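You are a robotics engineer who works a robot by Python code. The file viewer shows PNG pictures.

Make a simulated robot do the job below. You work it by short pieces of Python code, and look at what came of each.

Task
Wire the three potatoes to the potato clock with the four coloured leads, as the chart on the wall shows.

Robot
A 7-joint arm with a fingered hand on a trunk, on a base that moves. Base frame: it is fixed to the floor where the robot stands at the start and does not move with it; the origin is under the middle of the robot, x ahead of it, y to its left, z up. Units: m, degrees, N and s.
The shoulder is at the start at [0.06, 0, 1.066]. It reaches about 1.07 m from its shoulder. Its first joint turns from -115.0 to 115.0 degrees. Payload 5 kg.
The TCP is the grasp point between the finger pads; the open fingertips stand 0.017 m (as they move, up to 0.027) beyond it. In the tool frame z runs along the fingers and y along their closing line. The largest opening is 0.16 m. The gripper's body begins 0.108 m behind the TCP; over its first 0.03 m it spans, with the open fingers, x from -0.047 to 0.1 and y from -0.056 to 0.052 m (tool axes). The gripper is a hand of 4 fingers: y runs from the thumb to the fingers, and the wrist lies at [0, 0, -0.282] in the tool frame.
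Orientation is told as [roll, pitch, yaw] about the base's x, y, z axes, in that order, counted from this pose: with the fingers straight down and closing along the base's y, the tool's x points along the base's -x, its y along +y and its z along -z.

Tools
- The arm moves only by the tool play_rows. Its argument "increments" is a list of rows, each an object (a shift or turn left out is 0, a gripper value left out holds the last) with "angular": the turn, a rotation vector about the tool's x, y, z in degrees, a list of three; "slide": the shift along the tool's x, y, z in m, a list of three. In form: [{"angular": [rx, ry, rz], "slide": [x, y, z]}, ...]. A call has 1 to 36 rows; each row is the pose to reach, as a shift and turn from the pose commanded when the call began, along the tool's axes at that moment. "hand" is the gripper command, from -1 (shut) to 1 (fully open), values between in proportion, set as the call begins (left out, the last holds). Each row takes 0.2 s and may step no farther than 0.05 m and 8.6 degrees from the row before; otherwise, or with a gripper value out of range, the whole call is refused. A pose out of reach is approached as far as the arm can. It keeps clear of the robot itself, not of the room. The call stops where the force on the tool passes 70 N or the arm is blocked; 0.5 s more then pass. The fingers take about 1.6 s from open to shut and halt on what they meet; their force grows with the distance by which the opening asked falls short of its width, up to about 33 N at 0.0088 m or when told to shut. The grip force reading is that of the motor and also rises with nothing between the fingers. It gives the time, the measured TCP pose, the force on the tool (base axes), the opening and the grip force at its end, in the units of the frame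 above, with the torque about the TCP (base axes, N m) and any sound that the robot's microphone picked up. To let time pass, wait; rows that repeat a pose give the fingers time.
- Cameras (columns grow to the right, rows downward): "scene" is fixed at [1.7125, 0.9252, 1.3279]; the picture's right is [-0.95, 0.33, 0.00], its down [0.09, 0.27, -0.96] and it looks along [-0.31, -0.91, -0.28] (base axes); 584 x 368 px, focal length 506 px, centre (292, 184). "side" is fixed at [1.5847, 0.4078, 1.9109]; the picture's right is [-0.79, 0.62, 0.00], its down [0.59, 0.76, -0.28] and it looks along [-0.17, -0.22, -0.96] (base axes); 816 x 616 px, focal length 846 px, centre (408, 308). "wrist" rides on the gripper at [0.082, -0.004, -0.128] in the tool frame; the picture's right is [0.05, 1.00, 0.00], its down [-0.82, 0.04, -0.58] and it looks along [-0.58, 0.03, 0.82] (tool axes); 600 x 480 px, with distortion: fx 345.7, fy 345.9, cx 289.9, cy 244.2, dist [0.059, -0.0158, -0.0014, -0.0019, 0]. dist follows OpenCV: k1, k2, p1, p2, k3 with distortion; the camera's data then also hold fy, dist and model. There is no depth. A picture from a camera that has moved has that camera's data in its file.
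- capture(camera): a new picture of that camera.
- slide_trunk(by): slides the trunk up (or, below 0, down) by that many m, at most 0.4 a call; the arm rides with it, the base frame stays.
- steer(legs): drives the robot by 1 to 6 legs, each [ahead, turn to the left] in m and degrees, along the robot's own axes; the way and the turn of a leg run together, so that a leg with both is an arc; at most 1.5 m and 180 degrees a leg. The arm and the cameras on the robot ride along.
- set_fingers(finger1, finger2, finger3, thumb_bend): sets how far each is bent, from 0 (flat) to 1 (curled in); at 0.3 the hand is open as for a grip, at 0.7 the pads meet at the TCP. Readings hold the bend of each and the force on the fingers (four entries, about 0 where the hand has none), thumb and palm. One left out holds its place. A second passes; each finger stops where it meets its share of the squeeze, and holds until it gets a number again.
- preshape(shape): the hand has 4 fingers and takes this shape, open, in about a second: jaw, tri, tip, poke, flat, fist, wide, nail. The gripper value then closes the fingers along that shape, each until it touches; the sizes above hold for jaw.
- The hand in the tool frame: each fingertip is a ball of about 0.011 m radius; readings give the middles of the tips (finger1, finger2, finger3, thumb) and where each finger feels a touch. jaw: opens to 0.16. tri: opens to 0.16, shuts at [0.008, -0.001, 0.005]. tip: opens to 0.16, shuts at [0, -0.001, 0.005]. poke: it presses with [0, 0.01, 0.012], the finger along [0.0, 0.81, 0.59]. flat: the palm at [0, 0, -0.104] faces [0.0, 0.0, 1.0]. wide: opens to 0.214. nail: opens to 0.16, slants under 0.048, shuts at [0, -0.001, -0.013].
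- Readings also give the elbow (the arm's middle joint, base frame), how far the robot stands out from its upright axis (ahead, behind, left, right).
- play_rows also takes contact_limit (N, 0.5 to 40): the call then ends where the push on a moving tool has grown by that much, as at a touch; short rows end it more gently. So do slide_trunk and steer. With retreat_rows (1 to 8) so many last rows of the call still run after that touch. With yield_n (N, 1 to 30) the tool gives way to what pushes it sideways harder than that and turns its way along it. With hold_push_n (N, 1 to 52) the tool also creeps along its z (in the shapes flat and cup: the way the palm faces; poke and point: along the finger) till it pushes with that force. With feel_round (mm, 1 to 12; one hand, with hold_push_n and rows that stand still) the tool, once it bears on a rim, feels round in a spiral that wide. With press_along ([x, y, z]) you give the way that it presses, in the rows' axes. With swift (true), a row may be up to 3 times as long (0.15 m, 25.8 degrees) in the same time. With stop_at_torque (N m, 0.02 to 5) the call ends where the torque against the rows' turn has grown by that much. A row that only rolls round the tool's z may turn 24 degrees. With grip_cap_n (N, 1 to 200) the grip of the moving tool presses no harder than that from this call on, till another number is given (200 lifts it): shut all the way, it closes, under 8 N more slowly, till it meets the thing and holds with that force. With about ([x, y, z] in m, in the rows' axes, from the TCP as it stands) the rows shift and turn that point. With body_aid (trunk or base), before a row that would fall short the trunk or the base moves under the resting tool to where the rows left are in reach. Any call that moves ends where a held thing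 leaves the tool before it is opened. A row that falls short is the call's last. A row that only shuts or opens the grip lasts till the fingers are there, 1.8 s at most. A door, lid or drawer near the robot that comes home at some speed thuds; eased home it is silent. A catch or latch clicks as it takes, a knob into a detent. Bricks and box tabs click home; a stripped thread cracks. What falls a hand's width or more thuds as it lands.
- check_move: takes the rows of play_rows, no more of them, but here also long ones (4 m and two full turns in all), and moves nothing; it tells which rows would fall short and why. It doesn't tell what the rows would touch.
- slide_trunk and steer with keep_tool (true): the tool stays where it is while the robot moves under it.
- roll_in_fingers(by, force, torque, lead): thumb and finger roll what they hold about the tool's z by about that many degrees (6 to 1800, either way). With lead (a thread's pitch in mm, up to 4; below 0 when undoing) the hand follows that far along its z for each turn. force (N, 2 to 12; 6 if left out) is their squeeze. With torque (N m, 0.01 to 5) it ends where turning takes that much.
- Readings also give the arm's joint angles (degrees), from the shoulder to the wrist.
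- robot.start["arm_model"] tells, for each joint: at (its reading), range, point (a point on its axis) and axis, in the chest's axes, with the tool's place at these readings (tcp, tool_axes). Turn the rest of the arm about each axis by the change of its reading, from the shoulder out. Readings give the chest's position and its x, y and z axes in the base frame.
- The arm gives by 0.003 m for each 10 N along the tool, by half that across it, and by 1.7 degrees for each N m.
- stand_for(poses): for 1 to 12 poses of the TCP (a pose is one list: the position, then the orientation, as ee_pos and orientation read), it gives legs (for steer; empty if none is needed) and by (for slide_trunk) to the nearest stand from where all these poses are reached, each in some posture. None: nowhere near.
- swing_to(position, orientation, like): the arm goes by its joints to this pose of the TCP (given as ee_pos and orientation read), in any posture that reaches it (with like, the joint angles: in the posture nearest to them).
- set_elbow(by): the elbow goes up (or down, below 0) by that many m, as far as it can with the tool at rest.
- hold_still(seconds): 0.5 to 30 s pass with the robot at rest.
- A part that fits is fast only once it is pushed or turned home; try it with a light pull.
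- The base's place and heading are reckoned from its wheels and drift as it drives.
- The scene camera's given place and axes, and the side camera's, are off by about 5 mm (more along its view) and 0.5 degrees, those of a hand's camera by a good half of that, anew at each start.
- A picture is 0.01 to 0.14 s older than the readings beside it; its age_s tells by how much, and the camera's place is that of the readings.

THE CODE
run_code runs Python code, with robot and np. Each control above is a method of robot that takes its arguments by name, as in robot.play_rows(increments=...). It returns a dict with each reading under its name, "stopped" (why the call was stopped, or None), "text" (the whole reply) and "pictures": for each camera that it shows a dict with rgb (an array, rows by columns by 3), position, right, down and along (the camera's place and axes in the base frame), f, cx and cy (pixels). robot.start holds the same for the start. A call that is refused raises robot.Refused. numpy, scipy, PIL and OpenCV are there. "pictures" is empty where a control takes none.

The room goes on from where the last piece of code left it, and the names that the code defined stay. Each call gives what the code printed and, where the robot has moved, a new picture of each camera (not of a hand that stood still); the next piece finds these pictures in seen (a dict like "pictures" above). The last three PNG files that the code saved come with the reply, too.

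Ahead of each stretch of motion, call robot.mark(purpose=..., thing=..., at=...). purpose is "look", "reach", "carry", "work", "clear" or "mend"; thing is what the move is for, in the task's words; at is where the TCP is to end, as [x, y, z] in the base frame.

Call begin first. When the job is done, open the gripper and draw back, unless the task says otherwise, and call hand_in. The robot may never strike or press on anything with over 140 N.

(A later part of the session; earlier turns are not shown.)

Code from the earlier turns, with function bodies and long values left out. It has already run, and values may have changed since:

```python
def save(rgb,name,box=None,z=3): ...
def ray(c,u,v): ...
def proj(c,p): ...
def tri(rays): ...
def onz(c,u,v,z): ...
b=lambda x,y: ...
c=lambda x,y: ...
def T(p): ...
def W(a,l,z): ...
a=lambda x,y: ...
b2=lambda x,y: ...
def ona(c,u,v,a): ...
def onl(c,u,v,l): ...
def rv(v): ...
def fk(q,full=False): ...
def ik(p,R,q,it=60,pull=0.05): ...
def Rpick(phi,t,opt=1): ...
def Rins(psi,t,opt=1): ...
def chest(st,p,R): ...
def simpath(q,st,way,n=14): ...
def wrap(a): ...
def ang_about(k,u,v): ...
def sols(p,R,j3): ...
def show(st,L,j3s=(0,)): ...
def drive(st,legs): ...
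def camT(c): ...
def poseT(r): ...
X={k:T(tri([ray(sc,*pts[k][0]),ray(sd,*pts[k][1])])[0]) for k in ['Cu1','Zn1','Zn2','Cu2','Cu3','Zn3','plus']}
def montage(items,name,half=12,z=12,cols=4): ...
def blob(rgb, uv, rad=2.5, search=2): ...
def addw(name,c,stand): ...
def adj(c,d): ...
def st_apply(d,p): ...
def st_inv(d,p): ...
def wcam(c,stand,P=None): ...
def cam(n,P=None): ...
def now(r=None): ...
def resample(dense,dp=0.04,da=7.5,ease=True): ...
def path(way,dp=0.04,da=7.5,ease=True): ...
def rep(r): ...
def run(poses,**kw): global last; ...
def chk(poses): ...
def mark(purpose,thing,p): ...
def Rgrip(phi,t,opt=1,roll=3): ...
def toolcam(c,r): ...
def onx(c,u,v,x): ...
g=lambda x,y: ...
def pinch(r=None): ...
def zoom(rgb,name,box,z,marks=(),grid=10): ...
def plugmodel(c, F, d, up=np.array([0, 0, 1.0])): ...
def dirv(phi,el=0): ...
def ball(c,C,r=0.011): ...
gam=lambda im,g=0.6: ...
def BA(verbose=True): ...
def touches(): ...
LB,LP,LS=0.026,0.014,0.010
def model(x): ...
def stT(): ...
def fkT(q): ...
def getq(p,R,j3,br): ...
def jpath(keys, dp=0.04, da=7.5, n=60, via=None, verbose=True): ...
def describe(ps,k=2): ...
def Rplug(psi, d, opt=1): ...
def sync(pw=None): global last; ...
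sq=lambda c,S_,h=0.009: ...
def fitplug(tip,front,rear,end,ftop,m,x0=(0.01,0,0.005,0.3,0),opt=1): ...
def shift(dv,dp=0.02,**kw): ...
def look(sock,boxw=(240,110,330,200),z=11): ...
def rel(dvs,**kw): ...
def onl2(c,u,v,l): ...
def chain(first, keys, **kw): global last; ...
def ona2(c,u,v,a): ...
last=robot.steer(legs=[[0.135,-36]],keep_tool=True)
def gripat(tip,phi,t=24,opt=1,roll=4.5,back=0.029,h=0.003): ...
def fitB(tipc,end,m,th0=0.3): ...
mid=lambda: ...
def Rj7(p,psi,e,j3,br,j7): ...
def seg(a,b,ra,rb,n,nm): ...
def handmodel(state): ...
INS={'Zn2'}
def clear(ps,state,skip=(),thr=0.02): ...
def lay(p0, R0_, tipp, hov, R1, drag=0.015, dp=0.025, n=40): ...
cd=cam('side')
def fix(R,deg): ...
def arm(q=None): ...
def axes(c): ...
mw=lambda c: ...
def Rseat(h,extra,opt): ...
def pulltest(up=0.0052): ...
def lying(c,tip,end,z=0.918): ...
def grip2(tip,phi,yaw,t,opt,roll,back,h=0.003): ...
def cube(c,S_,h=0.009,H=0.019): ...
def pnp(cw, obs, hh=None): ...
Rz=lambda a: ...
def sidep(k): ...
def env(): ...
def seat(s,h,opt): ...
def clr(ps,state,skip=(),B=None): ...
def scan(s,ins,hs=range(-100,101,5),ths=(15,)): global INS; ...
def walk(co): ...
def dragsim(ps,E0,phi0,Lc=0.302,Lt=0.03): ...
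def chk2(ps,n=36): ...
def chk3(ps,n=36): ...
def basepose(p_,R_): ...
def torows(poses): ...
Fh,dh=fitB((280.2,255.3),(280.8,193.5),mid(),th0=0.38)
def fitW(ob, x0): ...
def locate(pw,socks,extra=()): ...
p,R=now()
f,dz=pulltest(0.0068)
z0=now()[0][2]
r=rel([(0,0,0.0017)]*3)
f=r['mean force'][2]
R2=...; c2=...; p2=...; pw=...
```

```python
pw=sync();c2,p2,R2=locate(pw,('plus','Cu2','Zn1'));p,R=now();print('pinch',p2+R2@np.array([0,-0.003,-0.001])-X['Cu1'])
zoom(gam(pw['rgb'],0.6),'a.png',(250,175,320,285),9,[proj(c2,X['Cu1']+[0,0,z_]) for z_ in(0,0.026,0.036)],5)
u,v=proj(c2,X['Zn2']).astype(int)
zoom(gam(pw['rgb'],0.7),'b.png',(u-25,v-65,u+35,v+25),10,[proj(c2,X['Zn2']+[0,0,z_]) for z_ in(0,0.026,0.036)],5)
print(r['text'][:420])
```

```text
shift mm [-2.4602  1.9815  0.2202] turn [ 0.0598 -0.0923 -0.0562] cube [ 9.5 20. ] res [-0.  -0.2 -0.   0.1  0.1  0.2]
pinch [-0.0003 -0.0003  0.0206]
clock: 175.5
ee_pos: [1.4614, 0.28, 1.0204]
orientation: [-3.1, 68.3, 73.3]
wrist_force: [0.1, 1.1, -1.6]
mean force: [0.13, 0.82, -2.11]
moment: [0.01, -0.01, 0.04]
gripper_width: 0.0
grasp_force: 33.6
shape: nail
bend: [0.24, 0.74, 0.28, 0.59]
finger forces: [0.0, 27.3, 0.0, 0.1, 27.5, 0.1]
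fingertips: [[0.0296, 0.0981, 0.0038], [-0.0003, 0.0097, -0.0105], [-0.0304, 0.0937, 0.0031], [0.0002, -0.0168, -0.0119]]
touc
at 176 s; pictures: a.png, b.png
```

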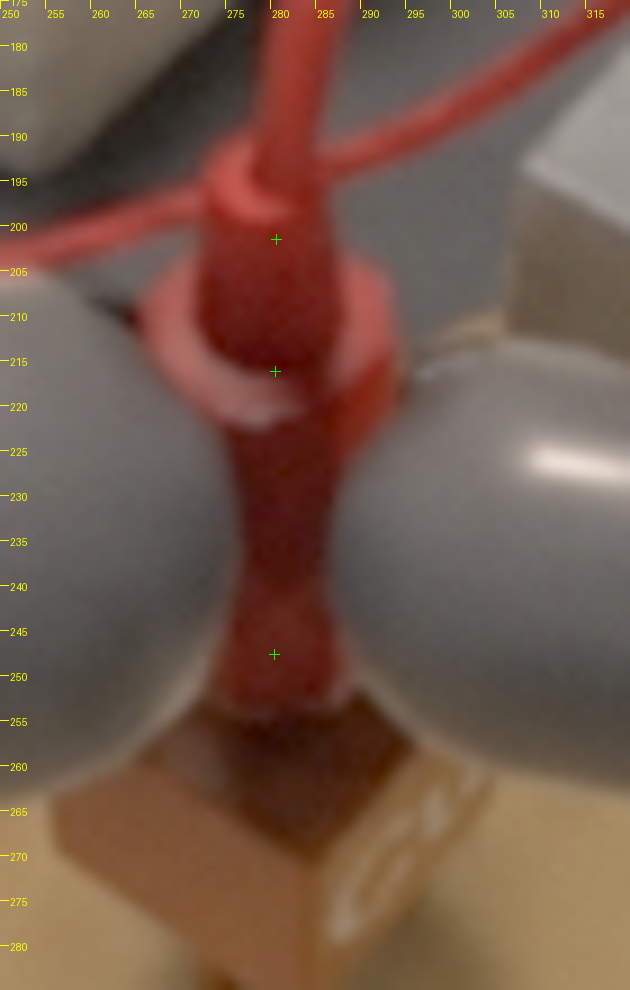

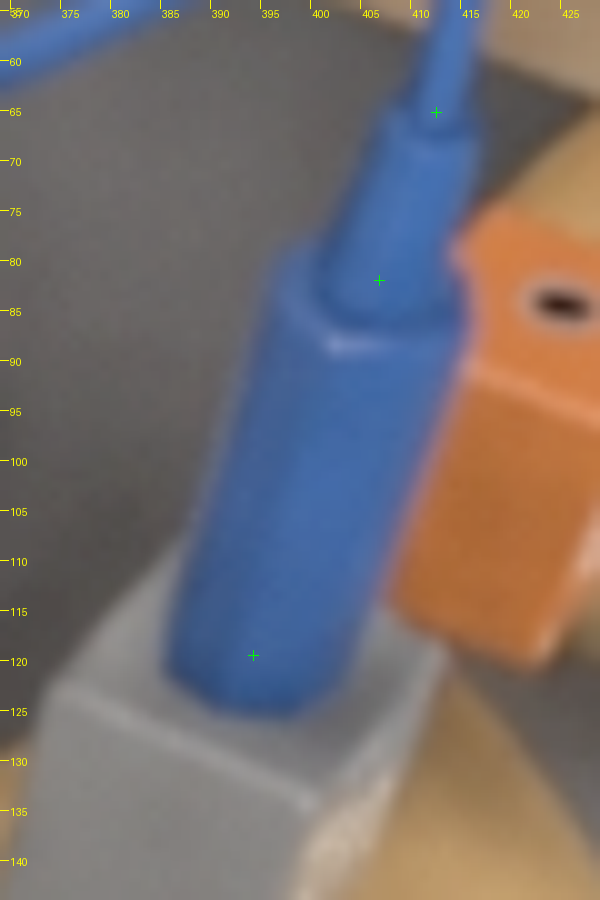

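```python
mark('mend','red plug freed by the pull: lift clear of Cu of potato 1',now()[0]+[0,0,0.0135])
r=rel([(0,0,z_) for z_ in(0.003,0.007,0.011,0.0135)]);print(r.get('heard'))
pw=sync();c2,p2,R2=locate(pw,('plus','Cu2','Zn1'));p,R=now();print('pinch',p2+R2@np.array([0,-0.003,-0.001])-X['Cu1'])
zoom(gam(pw['rgb'],0.6),'a.png',(250,180,320,290),9,[proj(c2,X['Cu1']+[0,0,z_]) for z_ in(0,0.003,0.043,0.053)],5)
psd=robot.capture(camera='side')['pictures']['side'];u,v=proj(cd,X['Cu1']).astype(int)
zoom(gam(psd['rgb'],0.7),'b.png',(u-22,v-25,u+22,v+20),20,[proj(cd,X['Cu1']+[0,0,z_]) for z_ in(0.043,0.053)],5)
```

```text
stop None | p [0.0644 0.1377 1.0348] | F [ 0.076  -1.1288 -0.8   ] | w 0.0 g 32.9 | ff [0.0, 27.2, 0.0, 0.0, 27.5, 0.0] | q [-63.7, 42.6, -3.2, 130.0, -101.1, 79.9, -119.8]
   tips [[0.0296, 0.0981, 0.0038], [-0.0003, 0.0097, -0.0105], [-0.0304, 0.0937, 0.0031], [0.0002, -0.0168, -0.0119]] {'touch': [None, [0.0012, 0.0032, -0.0006], None, [-0.0007, -0.0105, 0.0]], "joints allow a turn about the tool's z of": [330.0, -50.0], 'heard': 'pop', 'stops so far': '2, the hardest at 73 N'}
pop
shift mm [-1.6918  1.0615  0.4012] turn [ 0.034  -0.1007 -0.0914] cube [ 9.5 20. ] res [ 0.  -0.2 -0.   0.1  0.   0.2]
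pinch [ 0.0002 -0.      0.0356]
at 177 s; pictures: scene, wrist, side, a.png, b.png
```

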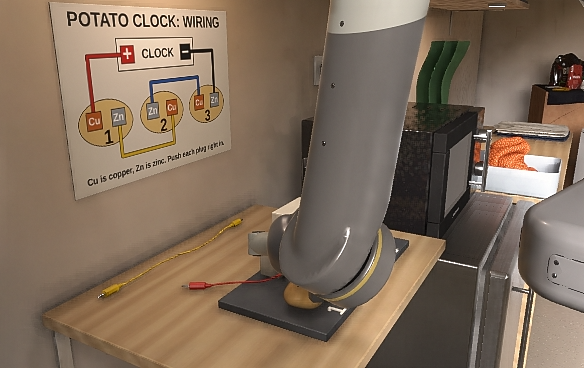

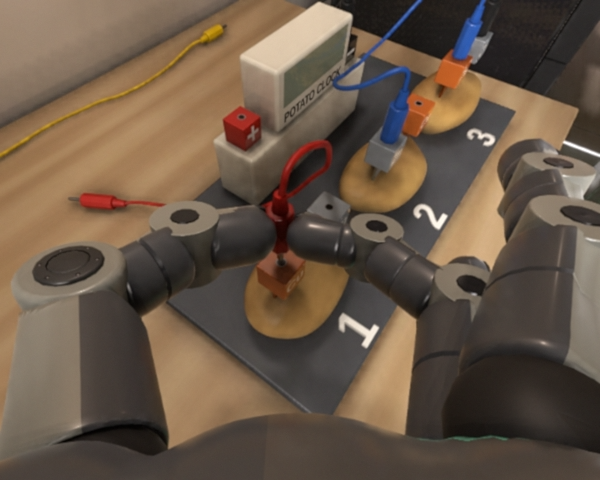

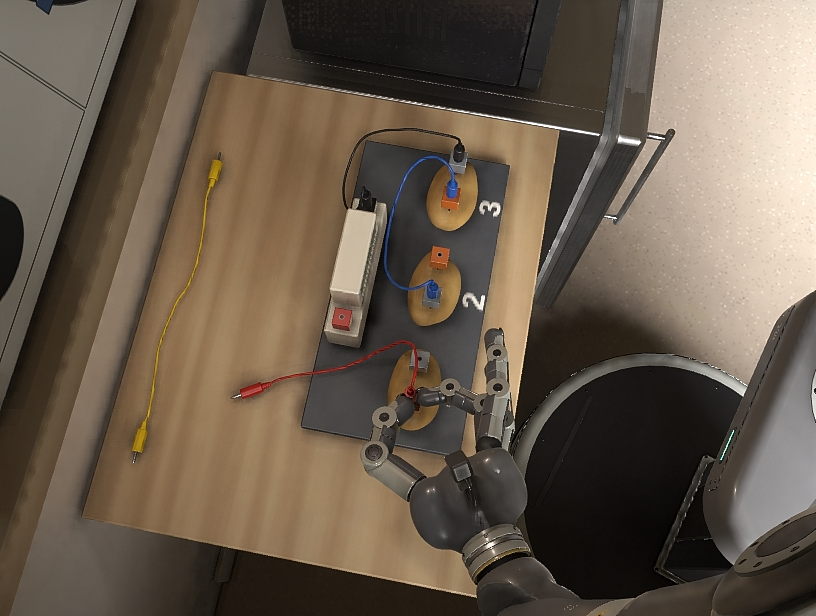

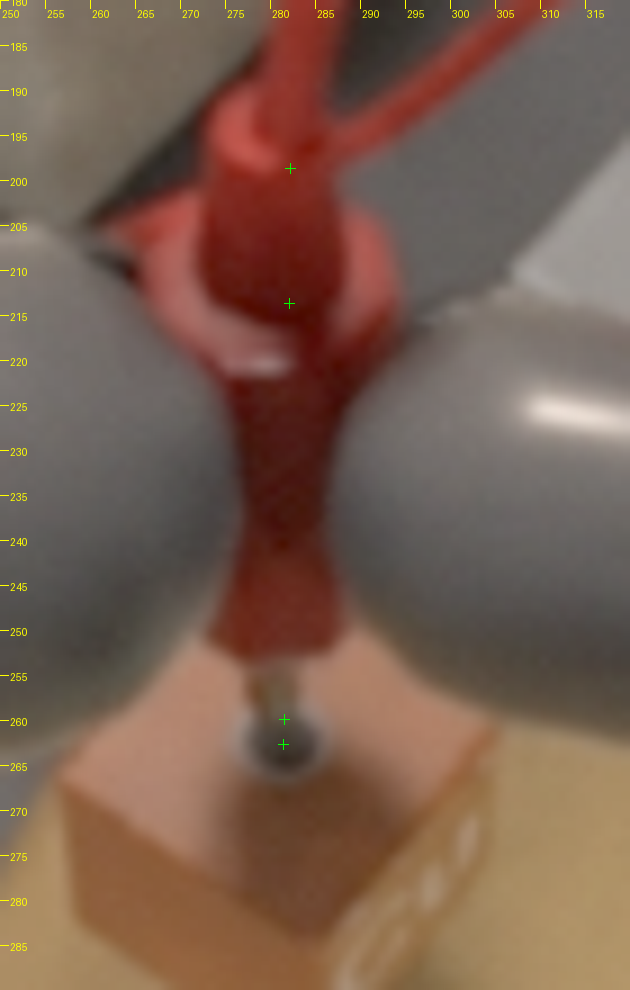

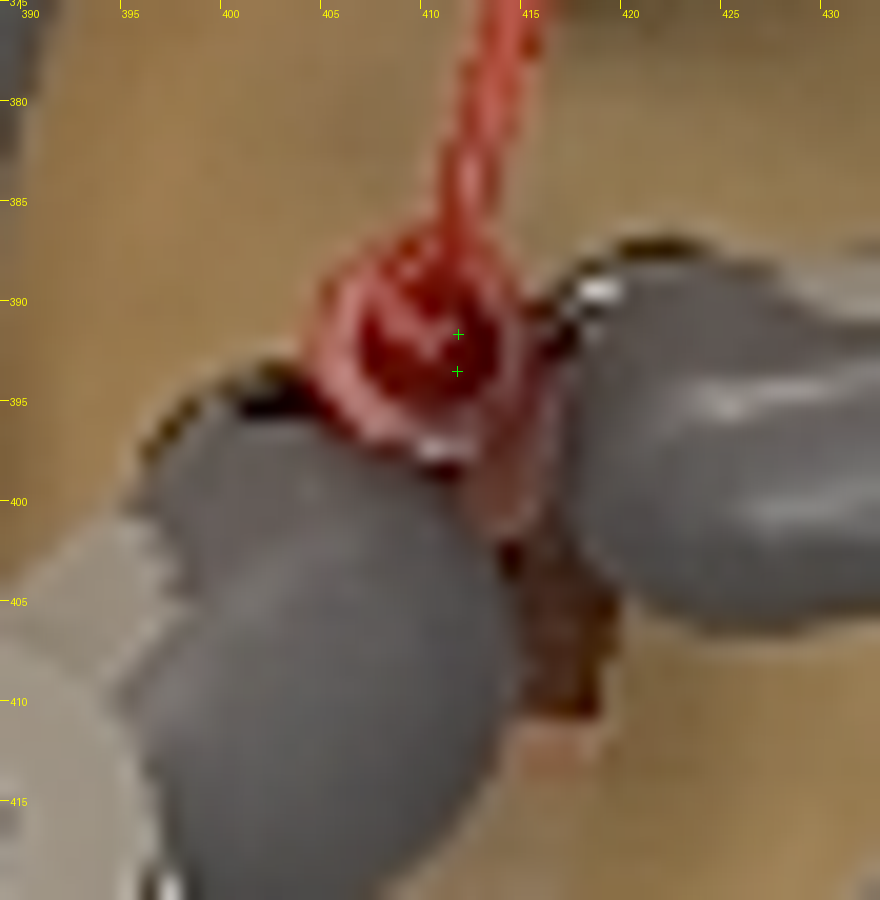

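```python
tw,dw=fitW([(c2,0.04,279.7,209.5,.7),(c2,0.05,279.3,193.7,.7),(c2,0.00175,280.3,256,.5),(cd,0.04,410.2,392.3,.4),(cd,0.05,409.8,390.3,.6)],X['Cu1'])
print(tw-X['Cu1'],dw,np.degrees(np.hypot(*dw[:2])));print(R2.T@(tw-p2),R2.T@dw,Fh+LP*dh,dh)
```

```text
[-0.1 -0.1  0.1  0.1  0.   0.  -0.2 -0.   0.3  0.  -0.1  0.1]
[ 0.0011 -0.0004  0.0036] [-0.023   0.0117 -0.9997] 1.4784455171301003
[-0.0294 -0.0028  0.0116] [-0.9369  0.0357  0.3477] [-0.0278 -0.0028  0.0101] [-0.9311  0.0218  0.3642]
at 177 s; pictures: none, as the robot has not moved
```

```python
tipT=R2.T@(tw-p2);dh=R2.T@dw;Fh=tipT-LP*dh
p,R=now();Rn=rv(np.cross(dw,[0,0,-1.]))@R;off=tw-X['Cu1']
pn=p+R@tipT+np.array([-off[0],-off[1],0])-Rn@tipT
mark('work','red plug into Cu of potato 1',X['Cu1']+[0,0,0.017])
r=run([(pn+[0,0,-z_],Rn) for z_ in(0.0005,0.002,0.005,0.009)],contact_limit=6);print(r.get('heard'))
pw=sync();c2,p2,R2=locate(pw,('plus','Cu2','Zn1'));off=p2+R2@Fh-X['Cu1'];print('front',off)
zoom(gam(pw['rgb'],0.6),'a.png',(250,180,320,290),9,[proj(c2,X['Cu1']+[0,0,z_+off[2]]) for z_ in(0,0.026,0.036)],5)
if not r['stopped'] and np.hypot(*off[:2])<0.0012:
    n_=off[2]
    r=rel([(-off[0]*0.7,-off[1]*0.7,-z_) for z_ in(0.003,0.006,n_,n_+0.003,n_+0.0055,n_+0.0075)],contact_limit=23);print(r.get('heard'))
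    pw=sync();c2,p2,R2=locate(pw,('plus','Cu2','Zn1'));print('front',p2+R2@Fh-X['Cu1'])
    zoom(gam(pw['rgb'],0.6),'b.png',(250,180,320,290),9,[proj(c2,X['Cu1']+[0,0,z_]) for z_ in(0,0.026,0.036)],5)
```

```text
stop None | p [0.0607 0.1392 1.0271] | F [1.044  0.2829 2.2   ] | w 0.0 g 33.2 | ff [0.0, 27.2, 0.1, 0.0, 28.2, 0.0] | q [-64.6, 44.9, -3.4, 129.6, -101.8, 81.1, -117.5]
   tips [[0.0296, 0.0981, 0.0038], [0.0, 0.0113, -0.0095], [-0.0304, 0.0937, 0.0031], [0.0007, -0.0171, -0.0122]] {'touch': [None, [0.0015, 0.0044, -0.0005], None, [-0.0018, -0.009, -0.0001]], "joints allow a turn about the tool's z of": [320.0, -50.0], 'stops so far': '2, the hardest at 73 N'}
None
shift mm [-1.5764  1.259  -0.1796] turn [ 0.0735 -0.0886 -0.0491] cube [ 9.5 20. ] res [-0.  -0.2 -0.   0.1  0.1  0.1]
front [-0.0004 -0.0006  0.0099]
stop stopped in row 5: the held thing left the tool; the commanded pose is now the measured one | p [0.0606 0.1378 1.0168] | F [-0.6967  0.8744  0.4   ] | w 0.0 g 14.8 | ff [0.1, 0.0, 0.1, 0.0, 0.0, 0.0] | q [-64.5, 46.6, -3.3, 128.9, -102.0, 80.7, -116.2]
   tips [[0.0297, 0.0993, 0.0022], [0.0002, 0.0072, -0.011], [-0.0297, 0.1001, 0.0024], [-0.0003, -0.0103, -0.0167]] {"joints allow a turn about the tool's z of": [320.0, -50.0], 'stops so far': '2, the hardest at 73 N', 'stopped in row 5': 'the held thing left the tool; the commanded pose is now the measured one'}
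None
shift mm [-1.6968  1.2349  0.3904] turn [ 0.0178 -0.1185 -0.1091] cube [ 9.5 20. ] res [ 0.  -0.2 -0.   0.  -0.   0.2]
front [-0.0012 -0.0005 -0.0009]
at 179 s; pictures: scene, wrist, side, a.png, b.png
```

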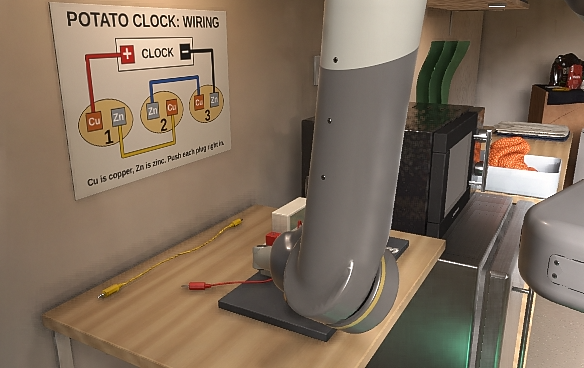

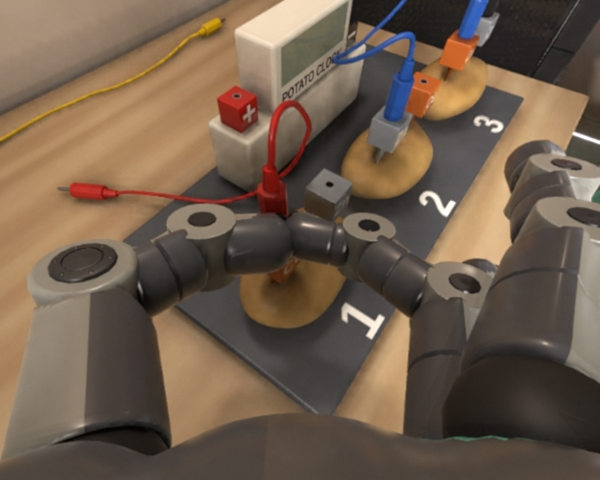

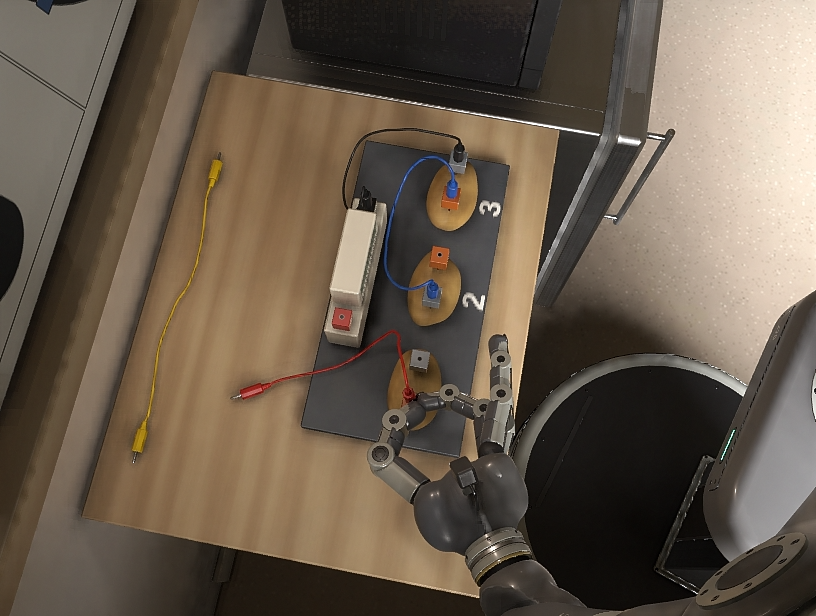

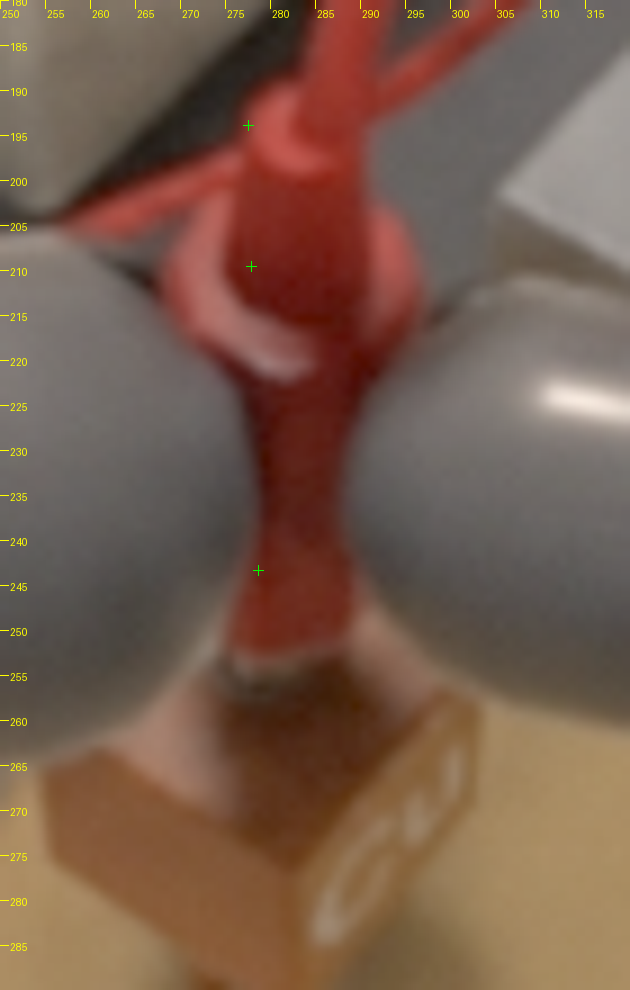

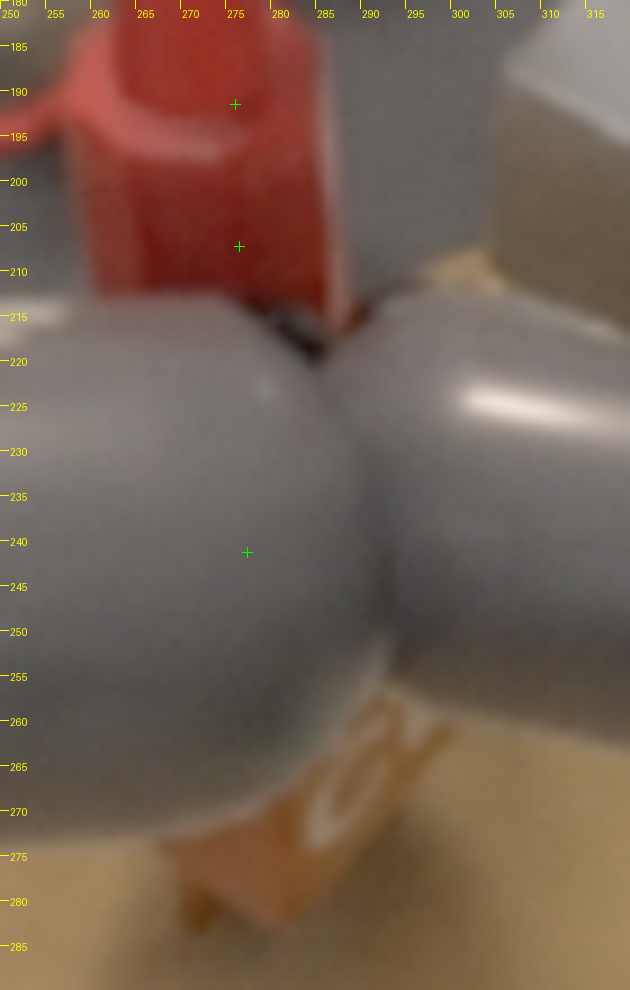

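```python
zoom(gam(pw['rgb'],0.6),'a.png',(240,145,310,235),11,[proj(c2,X['Cu1']+[0,0,z_]) for z_ in(0.026,0.036,0.046)],5)
psd=robot.capture(camera='side')['pictures']['side'];u,v=proj(cd,X['Cu1']).astype(int)
zoom(gam(psd['rgb'],0.7),'b.png',(u-22,v-25,u+22,v+20),20,[proj(cd,X['Cu1']+[0,0,z_]) for z_ in(0,0.036,0.046)],5)
print(r['text'])
```

```text
clock: 179.3
ee_pos: [1.4592, 0.2819, 1.0168]
orientation: [-5.4, 69.7, 71.2]
wrist_force: [0.2, 1.1, 0.4]
moment: [0.04, 0.01, 0.04]
gripper_width: 0.0
grasp_force: 14.8
shape: nail
bend: [0.22, 0.75, 0.23, 0.89]
finger forces: [0.1, 0.0, 0.1, 0.0, 0.0, 0.0]
fingertips: [[0.0297, 0.0993, 0.0022], [0.0002, 0.0072, -0.011], [-0.0297, 0.1001, 0.0024], [-0.0003, -0.0103, -0.0167]]
joint angles: [-64.5, 46.6, -3.3, 128.9, -102.0, 80.7, -116.2]
elbow: [1.4527, 0.5582, 1.5006]
joints allow a turn about the tool's z of: [320.0, -50.0]
trunk travel left (down, up): [-0.874, 0.116]
robot x, y, heading: [1.1199, 0.6287, -66.4]
stands out: [0.477, 0.302, 0.395, 0.345]
chest position: [1.1183, 0.6282, 1.2646]
chest axes: [[0.4019, -0.9157, 0.0001], [0.9157, 0.4019, -0.0002], [0.0002, 0.0002, 1.0]]
stops so far: 2, the hardest at 73 N
stopped in row 5: the held thing left the tool; the commanded pose is now the measured one
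at 179 s; pictures: a.png, b.png
```

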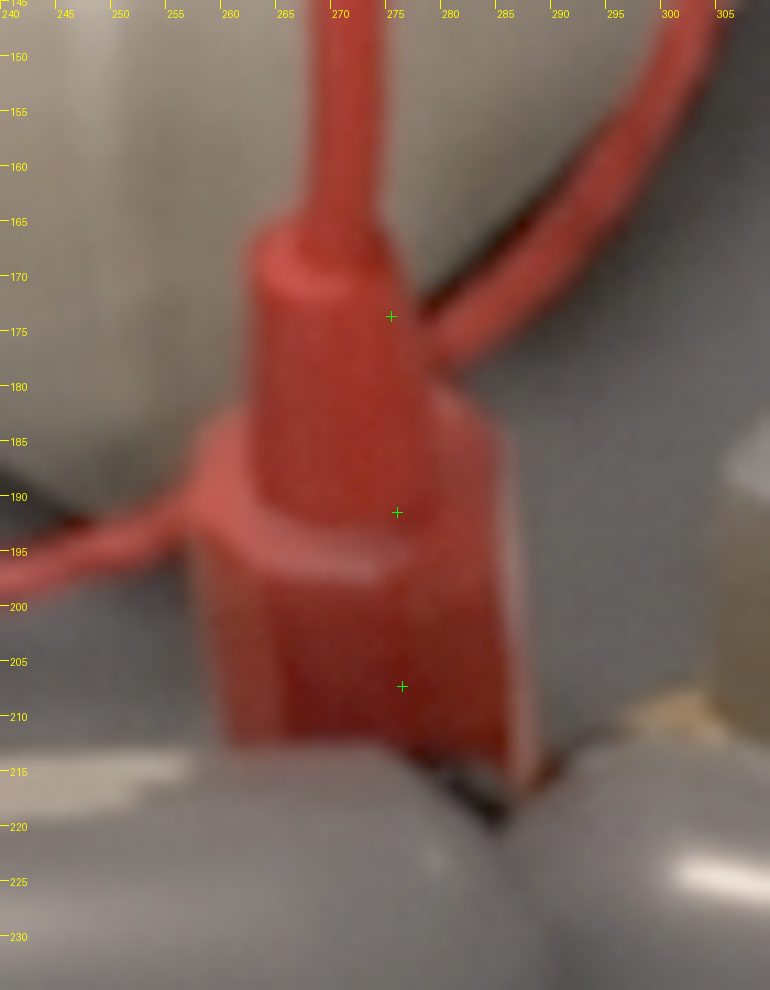

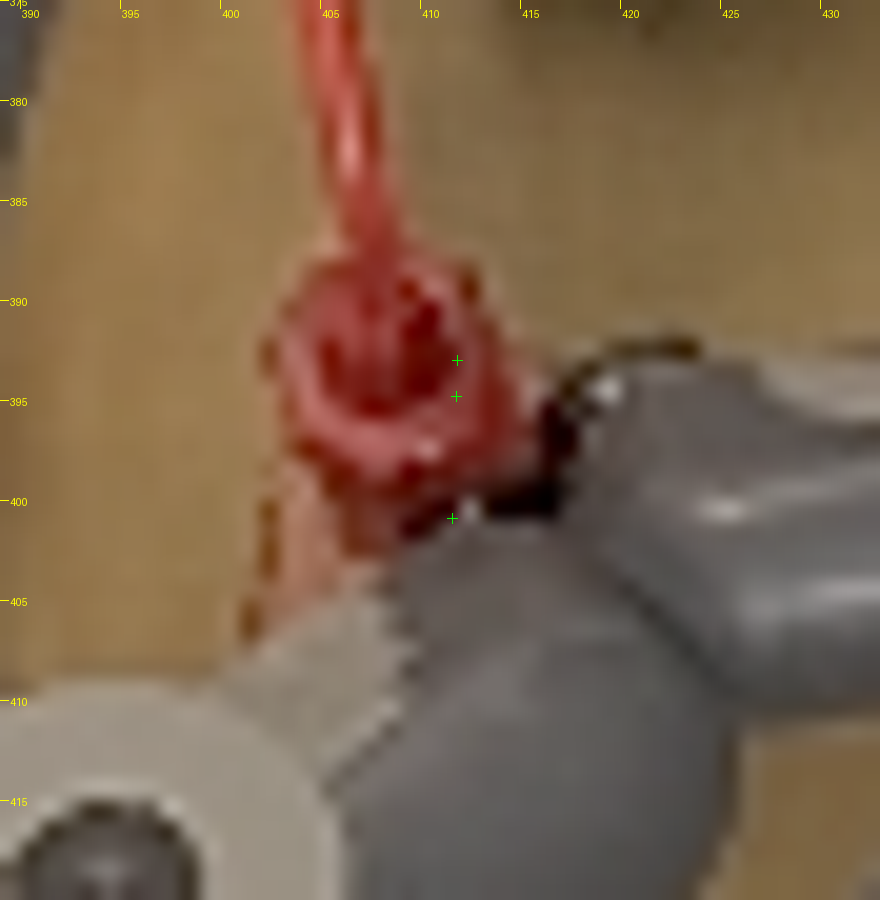

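```python
tw,dw=fitW([(c2,0.04,271.2,187.5,.7),(c2,0.05,269.3,168,.7),(cd,0.04,408.2,393,.4),(cd,0.05,407.5,390.7,.6)],X['Cu1'])
print(tw-X['Cu1'],dw,np.degrees(np.hypot(*dw[:2])))
mark('mend','red plug slipped, half in Cu of potato 1: new grip',X['Cu1']+[0.006,-0.009,0.02])
hd=dirv(-57);d=-0.002*hd+np.array([0,0,0.003])
r=rel([d*0.6,d,d,d],hand=-0.68)
pw=sync();c2,p2,R2=locate(pw,('plus','Cu2','Zn1'))
zoom(gam(pw['rgb'],0.6),'a.png',(240,150,320,270),8,[proj(c2,X['Cu1']+[0,0,z_]) for z_ in(0,0.026,0.036,0.046)],5)
psd=robot.capture(camera='side')['pictures']['side'];u,v=proj(cd,X['Cu1']).astype(int)
zoom(gam(psd['rgb'],0.7),'b.png',(u-22,v-25,u+22,v+20),20,[proj(cd,X['Cu1']+[0,0,z_]) for z_ in(0,0.036,0.046)],5)
```

```text
[-0.4 -0.1 -0.2  0.2  0.5 -0.2  0.3 -0.4 -0.4  0.3]
[ 0.0006  0.0005 -0.0052] [-0.0858  0.0513 -0.995 ] 5.726353144017668
stop None | p [0.0585 0.1389 1.0187] | F [-0.5271  0.4606 -0.2   ] | w 0.0262 g 0.1 | ff [0.1, 0.0, 0.0, 0.0, 0.1, 0.0] | q [-64.7, 46.1, -3.2, 129.1, -101.7, 80.9, -116.6]
   tips [[0.0303, 0.1258, -0.0158], [-0.0001, 0.023, -0.0113], [-0.0293, 0.1256, -0.0142], [-0.0006, -0.0262, -0.0156]] {'mean force': [-0.34, 0.01, 0.19], "joints allow a turn about the tool's z of": [320.0, -50.0], 'stops so far': '2, the hardest at 73 N'}
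shift mm [-1.4666  1.1184  0.405 ] turn [ 0.0668 -0.099  -0.0544] cube [ 9.5 20. ] res [-0.1 -0.2 -0.   0.1  0.1  0.1]
at 181 s; pictures: scene, wrist, side, a.png, b.png
```

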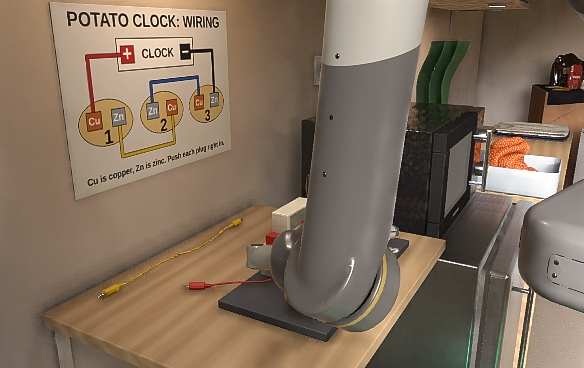

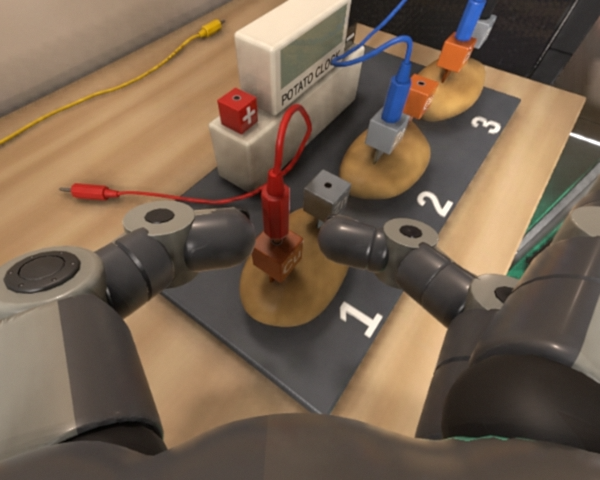

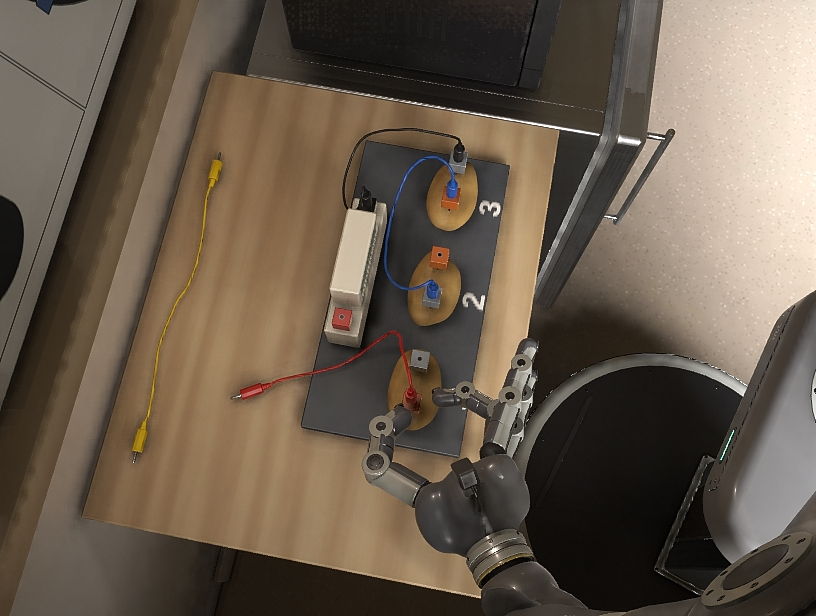

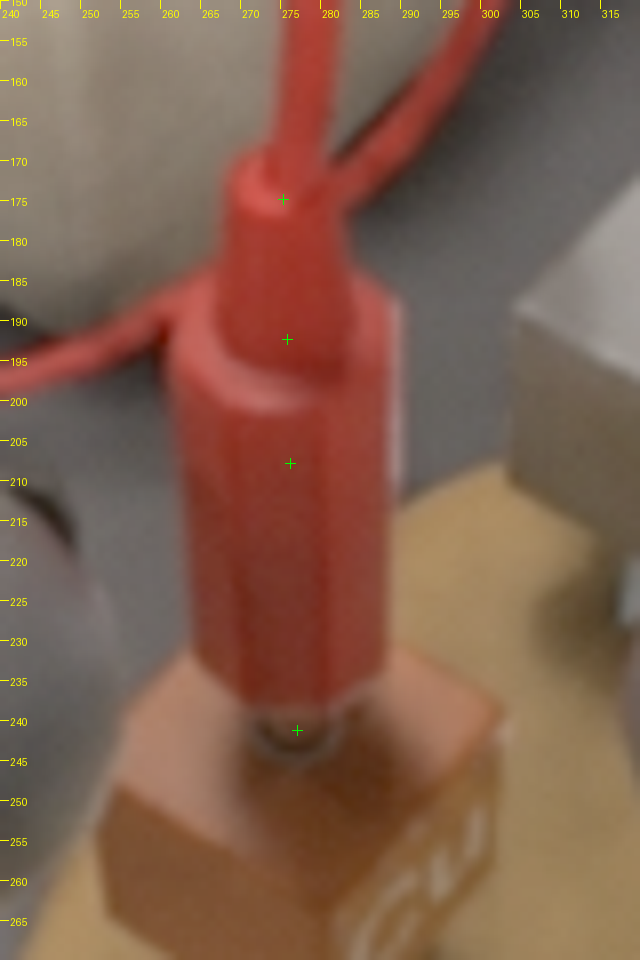

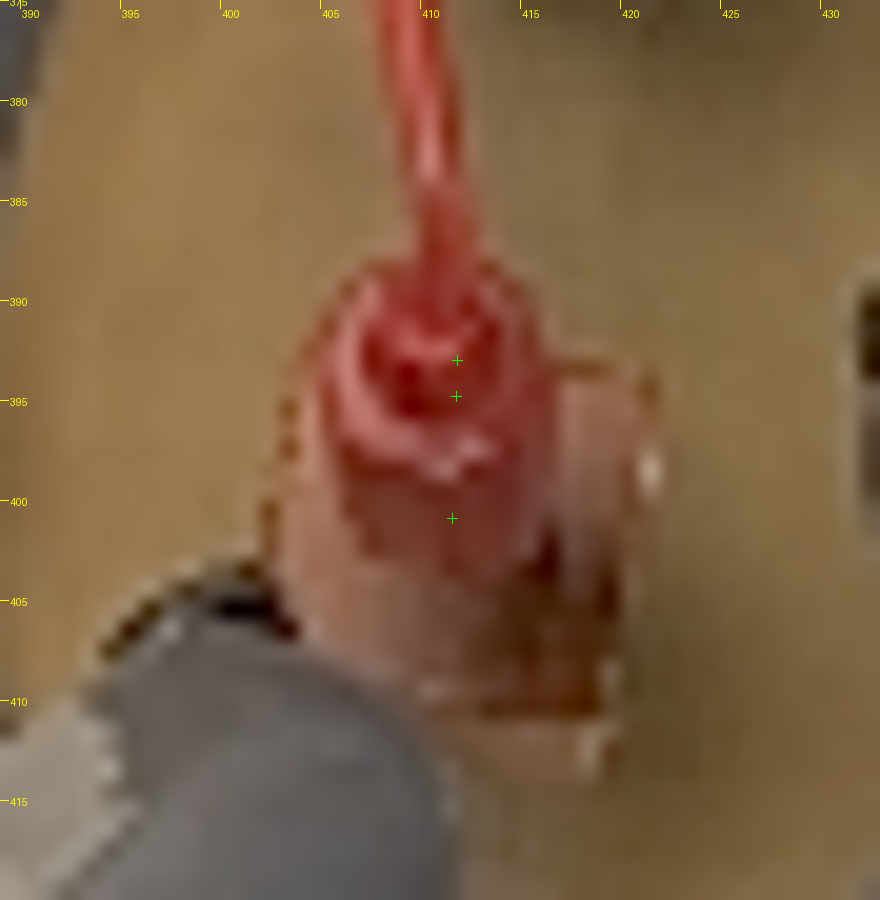

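```python
tw,dw=fitW([(c2,0.04,275.2,191,.7),(c2,0.05,274.7,172.7,.7),(c2,0.014,275.7,228.5,1.0),(cd,0.04,410.8,393.3,.4),(cd,0.05,410.5,391,.6)],X['Cu1'])
print(tw-X['Cu1'],dw,np.degrees(np.hypot(*dw[:2])))
PD=np.array([0,-0.0025,-0.0122])
G=tw-(LP+0.017)*dw;G[:2]=0.5*G[:2]+0.5*X['Cu1'][:2];d=G-(p2+R2@PD);p,R=now();print(d)
print(clr([(p2+d-[0,0,z_],R2) for z_ in(0,0.009)],'shut',('Cu1',)))
r=rel([d*[0.35,0.35,0.6],d*[0.75,0.75,1],d],contact_limit=2)
pw=sync();c2,p2,R2=locate(pw,('plus','Cu2'));off=p2+R2@PD-G;print('pinch off',off)
zoom(gam(pw['rgb'],0.6),'a.png',(235,170,335,290),8,[proj(c2,X['Cu1']+[0,0,z_]) for z_ in(0,0.0345,0.0445)],5)
psd=robot.capture(camera='side')['pictures']['side'];u,v=proj(cd,X['Cu1']).astype(int)
zoom(gam(psd['rgb'],0.7),'b.png',(u-32,v-35,u+32,v+25),14,[ball(cd,p2+R2@np.array(last['fingertips'][i_])) for i_ in(1,3)]+[proj(cd,G)],5)
```

```text
[-0.  -0.5  0.2  0.2  0.2  0.3 -0.5  0.   0.1  0.4 -0.1  0.1]
[ 0.0011 -0.0004 -0.0053] [-0.0125  0.0289 -0.9995] 1.8053140495969942
[ 0.0113 -0.0103  0.0025]
(np.float64(0.022349308251940817), 'Zn1', 'f2')
stop None | p [0.071  0.1287 1.0217] | F [-0.5461  0.7428 -0.5   ] | w 0.0265 g 0.1 | ff [0.0, 0.0, 0.0, 0.1, 0.0, 0.0] | q [-63.6, 45.8, -4.5, 129.0, -103.0, 79.7, -116.7]
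   tips [[0.0303, 0.1258, -0.0158], [-0.0001, 0.023, -0.0113], [-0.0293, 0.1256, -0.0142], [-0.0001, -0.0263, -0.0141]] {"joints allow a turn about the tool's z of": [320.0, -50.0], 'stops so far': '2, the hardest at 73 N'}
shift mm [-2.7741  2.074   0.3664] turn [ 0.1219 -0.0169 -0.1827] cube [ 9.5 20. ] res [-0.1 -0.1  0.1  0.2]
pinch off [ 0.0004 -0.0002  0.0004]
at 182 s; pictures: scene, wrist, side, a.png, b.png
```

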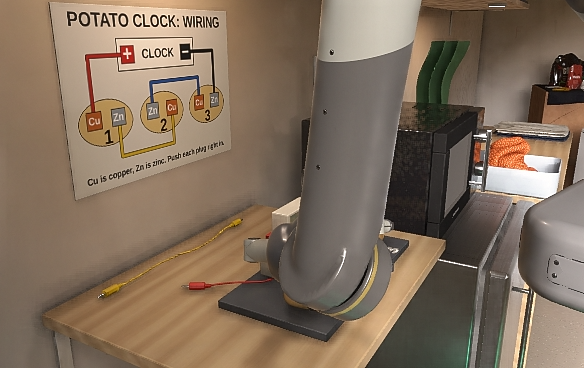

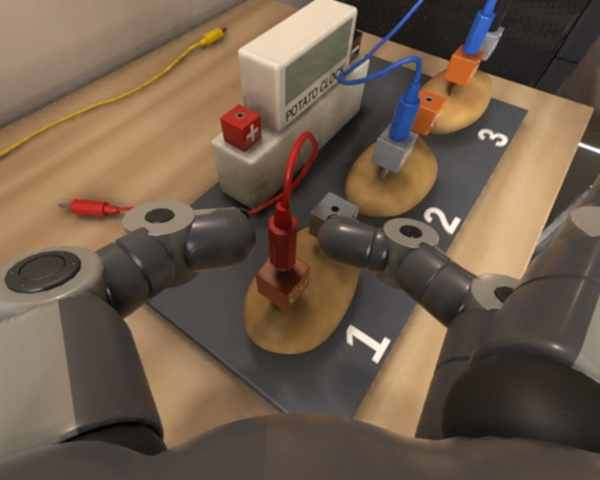

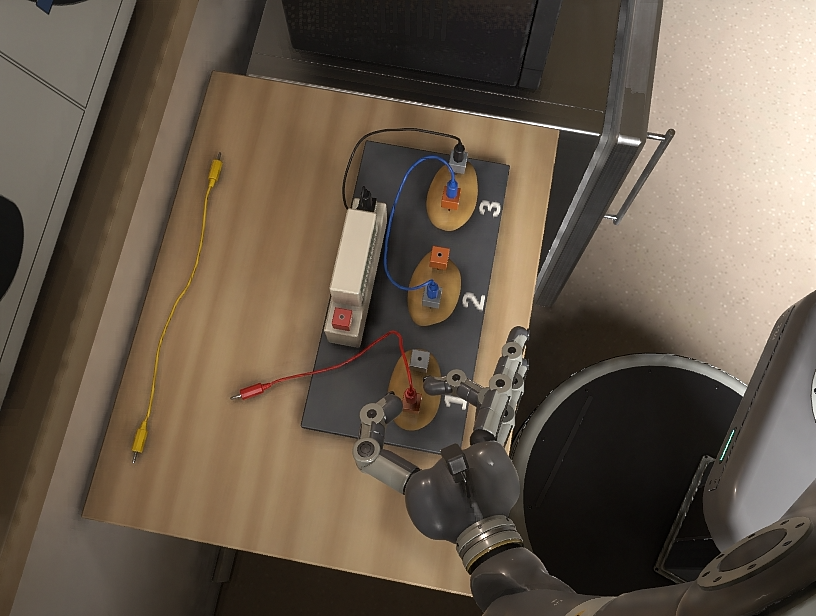

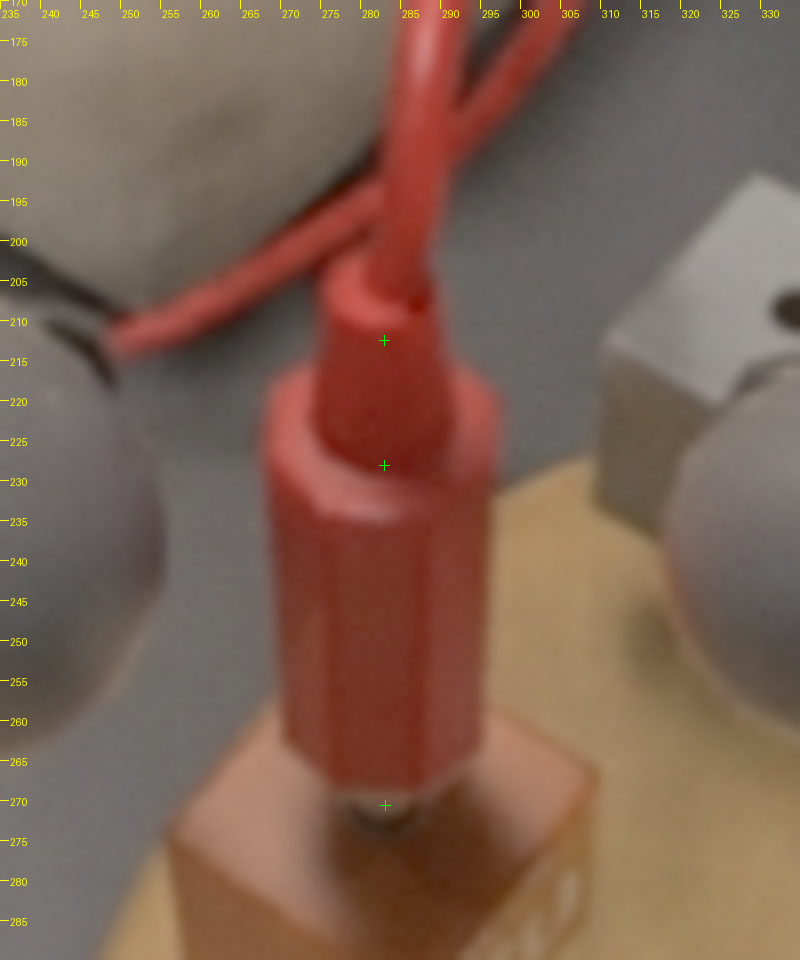

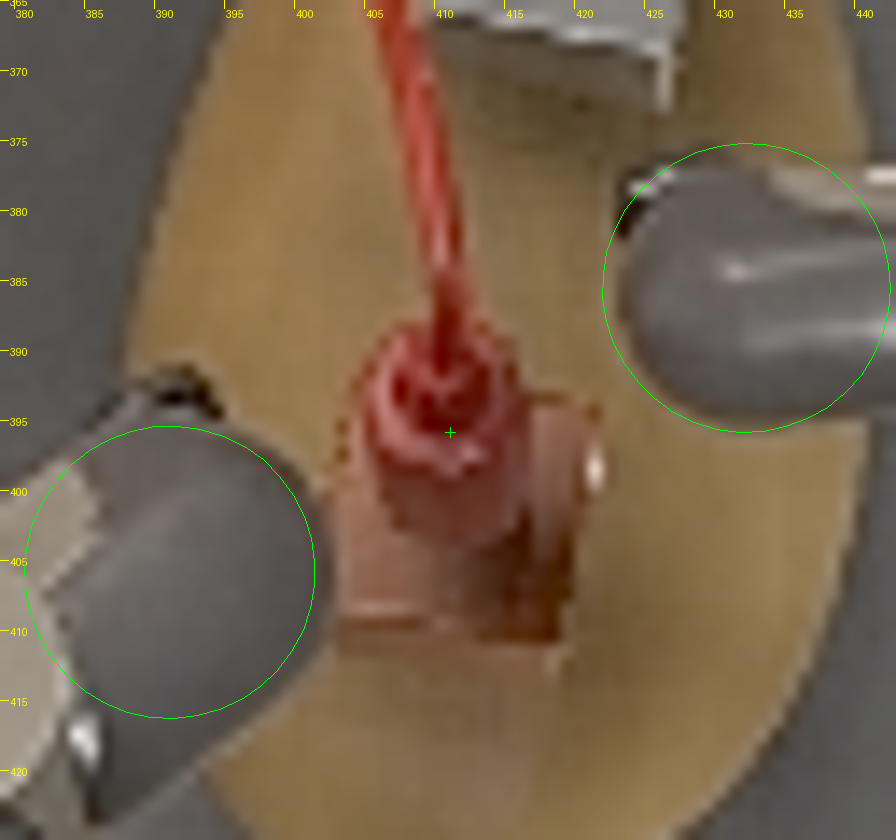

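```python
r=rel([(0,0,0)],hand=-1,grip_cap_n=200)
def state(sock,socks,box=(245,180,325,300),hs=(0,0.026,0.036)):
    global pw,c2,p2,R2,psd
    pw=sync();c2,p2,R2=locate(pw,socks);p_,R_=now();S_=X[sock]
    print('touch',[None if t_ is None else np.round((p2+R2@np.array(t_)-S_)*1000,1) for t_ in last.get('touch',[])],'balls',[np.round((p2+R2@np.array(last['fingertips'][i_])-S_)*1000,1) for i_ in(1,3)])
    zoom(gam(pw['rgb'],0.6),'a.png',box,8,[proj(c2,S_+[0,0,z_]) for z_ in hs],5)
    psd=robot.capture(camera='side')['pictures']['side'];u,v=proj(cd,S_).astype(int)
    zoom(gam(psd['rgb'],0.7),'b.png',(u-27,v-30,u+27,v+20),17,[proj(cd,S_+[0,0,z_]) for z_ in hs],5)
state('Cu1',('plus','Cu2'),hs=(0,0.0355,0.0455))
```

```text
stop None | p [0.0709 0.1286 1.0214] | F [-0.5264 -0.6024  0.6   ] | w 0.0066 g 33.2 | ff [0.1, 27.5, 0.0, 0.0, 26.9, 0.1] | q [-63.6, 45.9, -4.5, 129.0, -103.0, 79.7, -116.7]
   tips [[0.031, 0.1089, -0.0031], [-0.0001, 0.0121, -0.0135], [-0.03, 0.1109, -0.0034], [0.0001, -0.0172, -0.0158]] {'mean force': [-0.23, -0.22, -0.03], 'touch': [None, [-0.0003, 0.0055, -0.0125], None, [0.0005, -0.0078, -0.0126]], "joints allow a turn about the tool's z of": [320.0, -50.0], 'stops so far': '2, the hardest at 73 N'}
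shift mm [-2.5911  2.1496  0.264 ] turn [ 0.1293 -0.0223 -0.1755] cube [ 9.5 20. ] res [-0.1 -0.1  0.1  0.2]
touch [None, array([-5.6, -5.3, 25.3]), None, array([ 5.4,  2.2, 26.5])] balls [array([-11.5,  -8.3,  25.6]), array([11.3, 10.1, 27.6])]
at 184 s; pictures: scene, wrist, side, a.png, b.png
```

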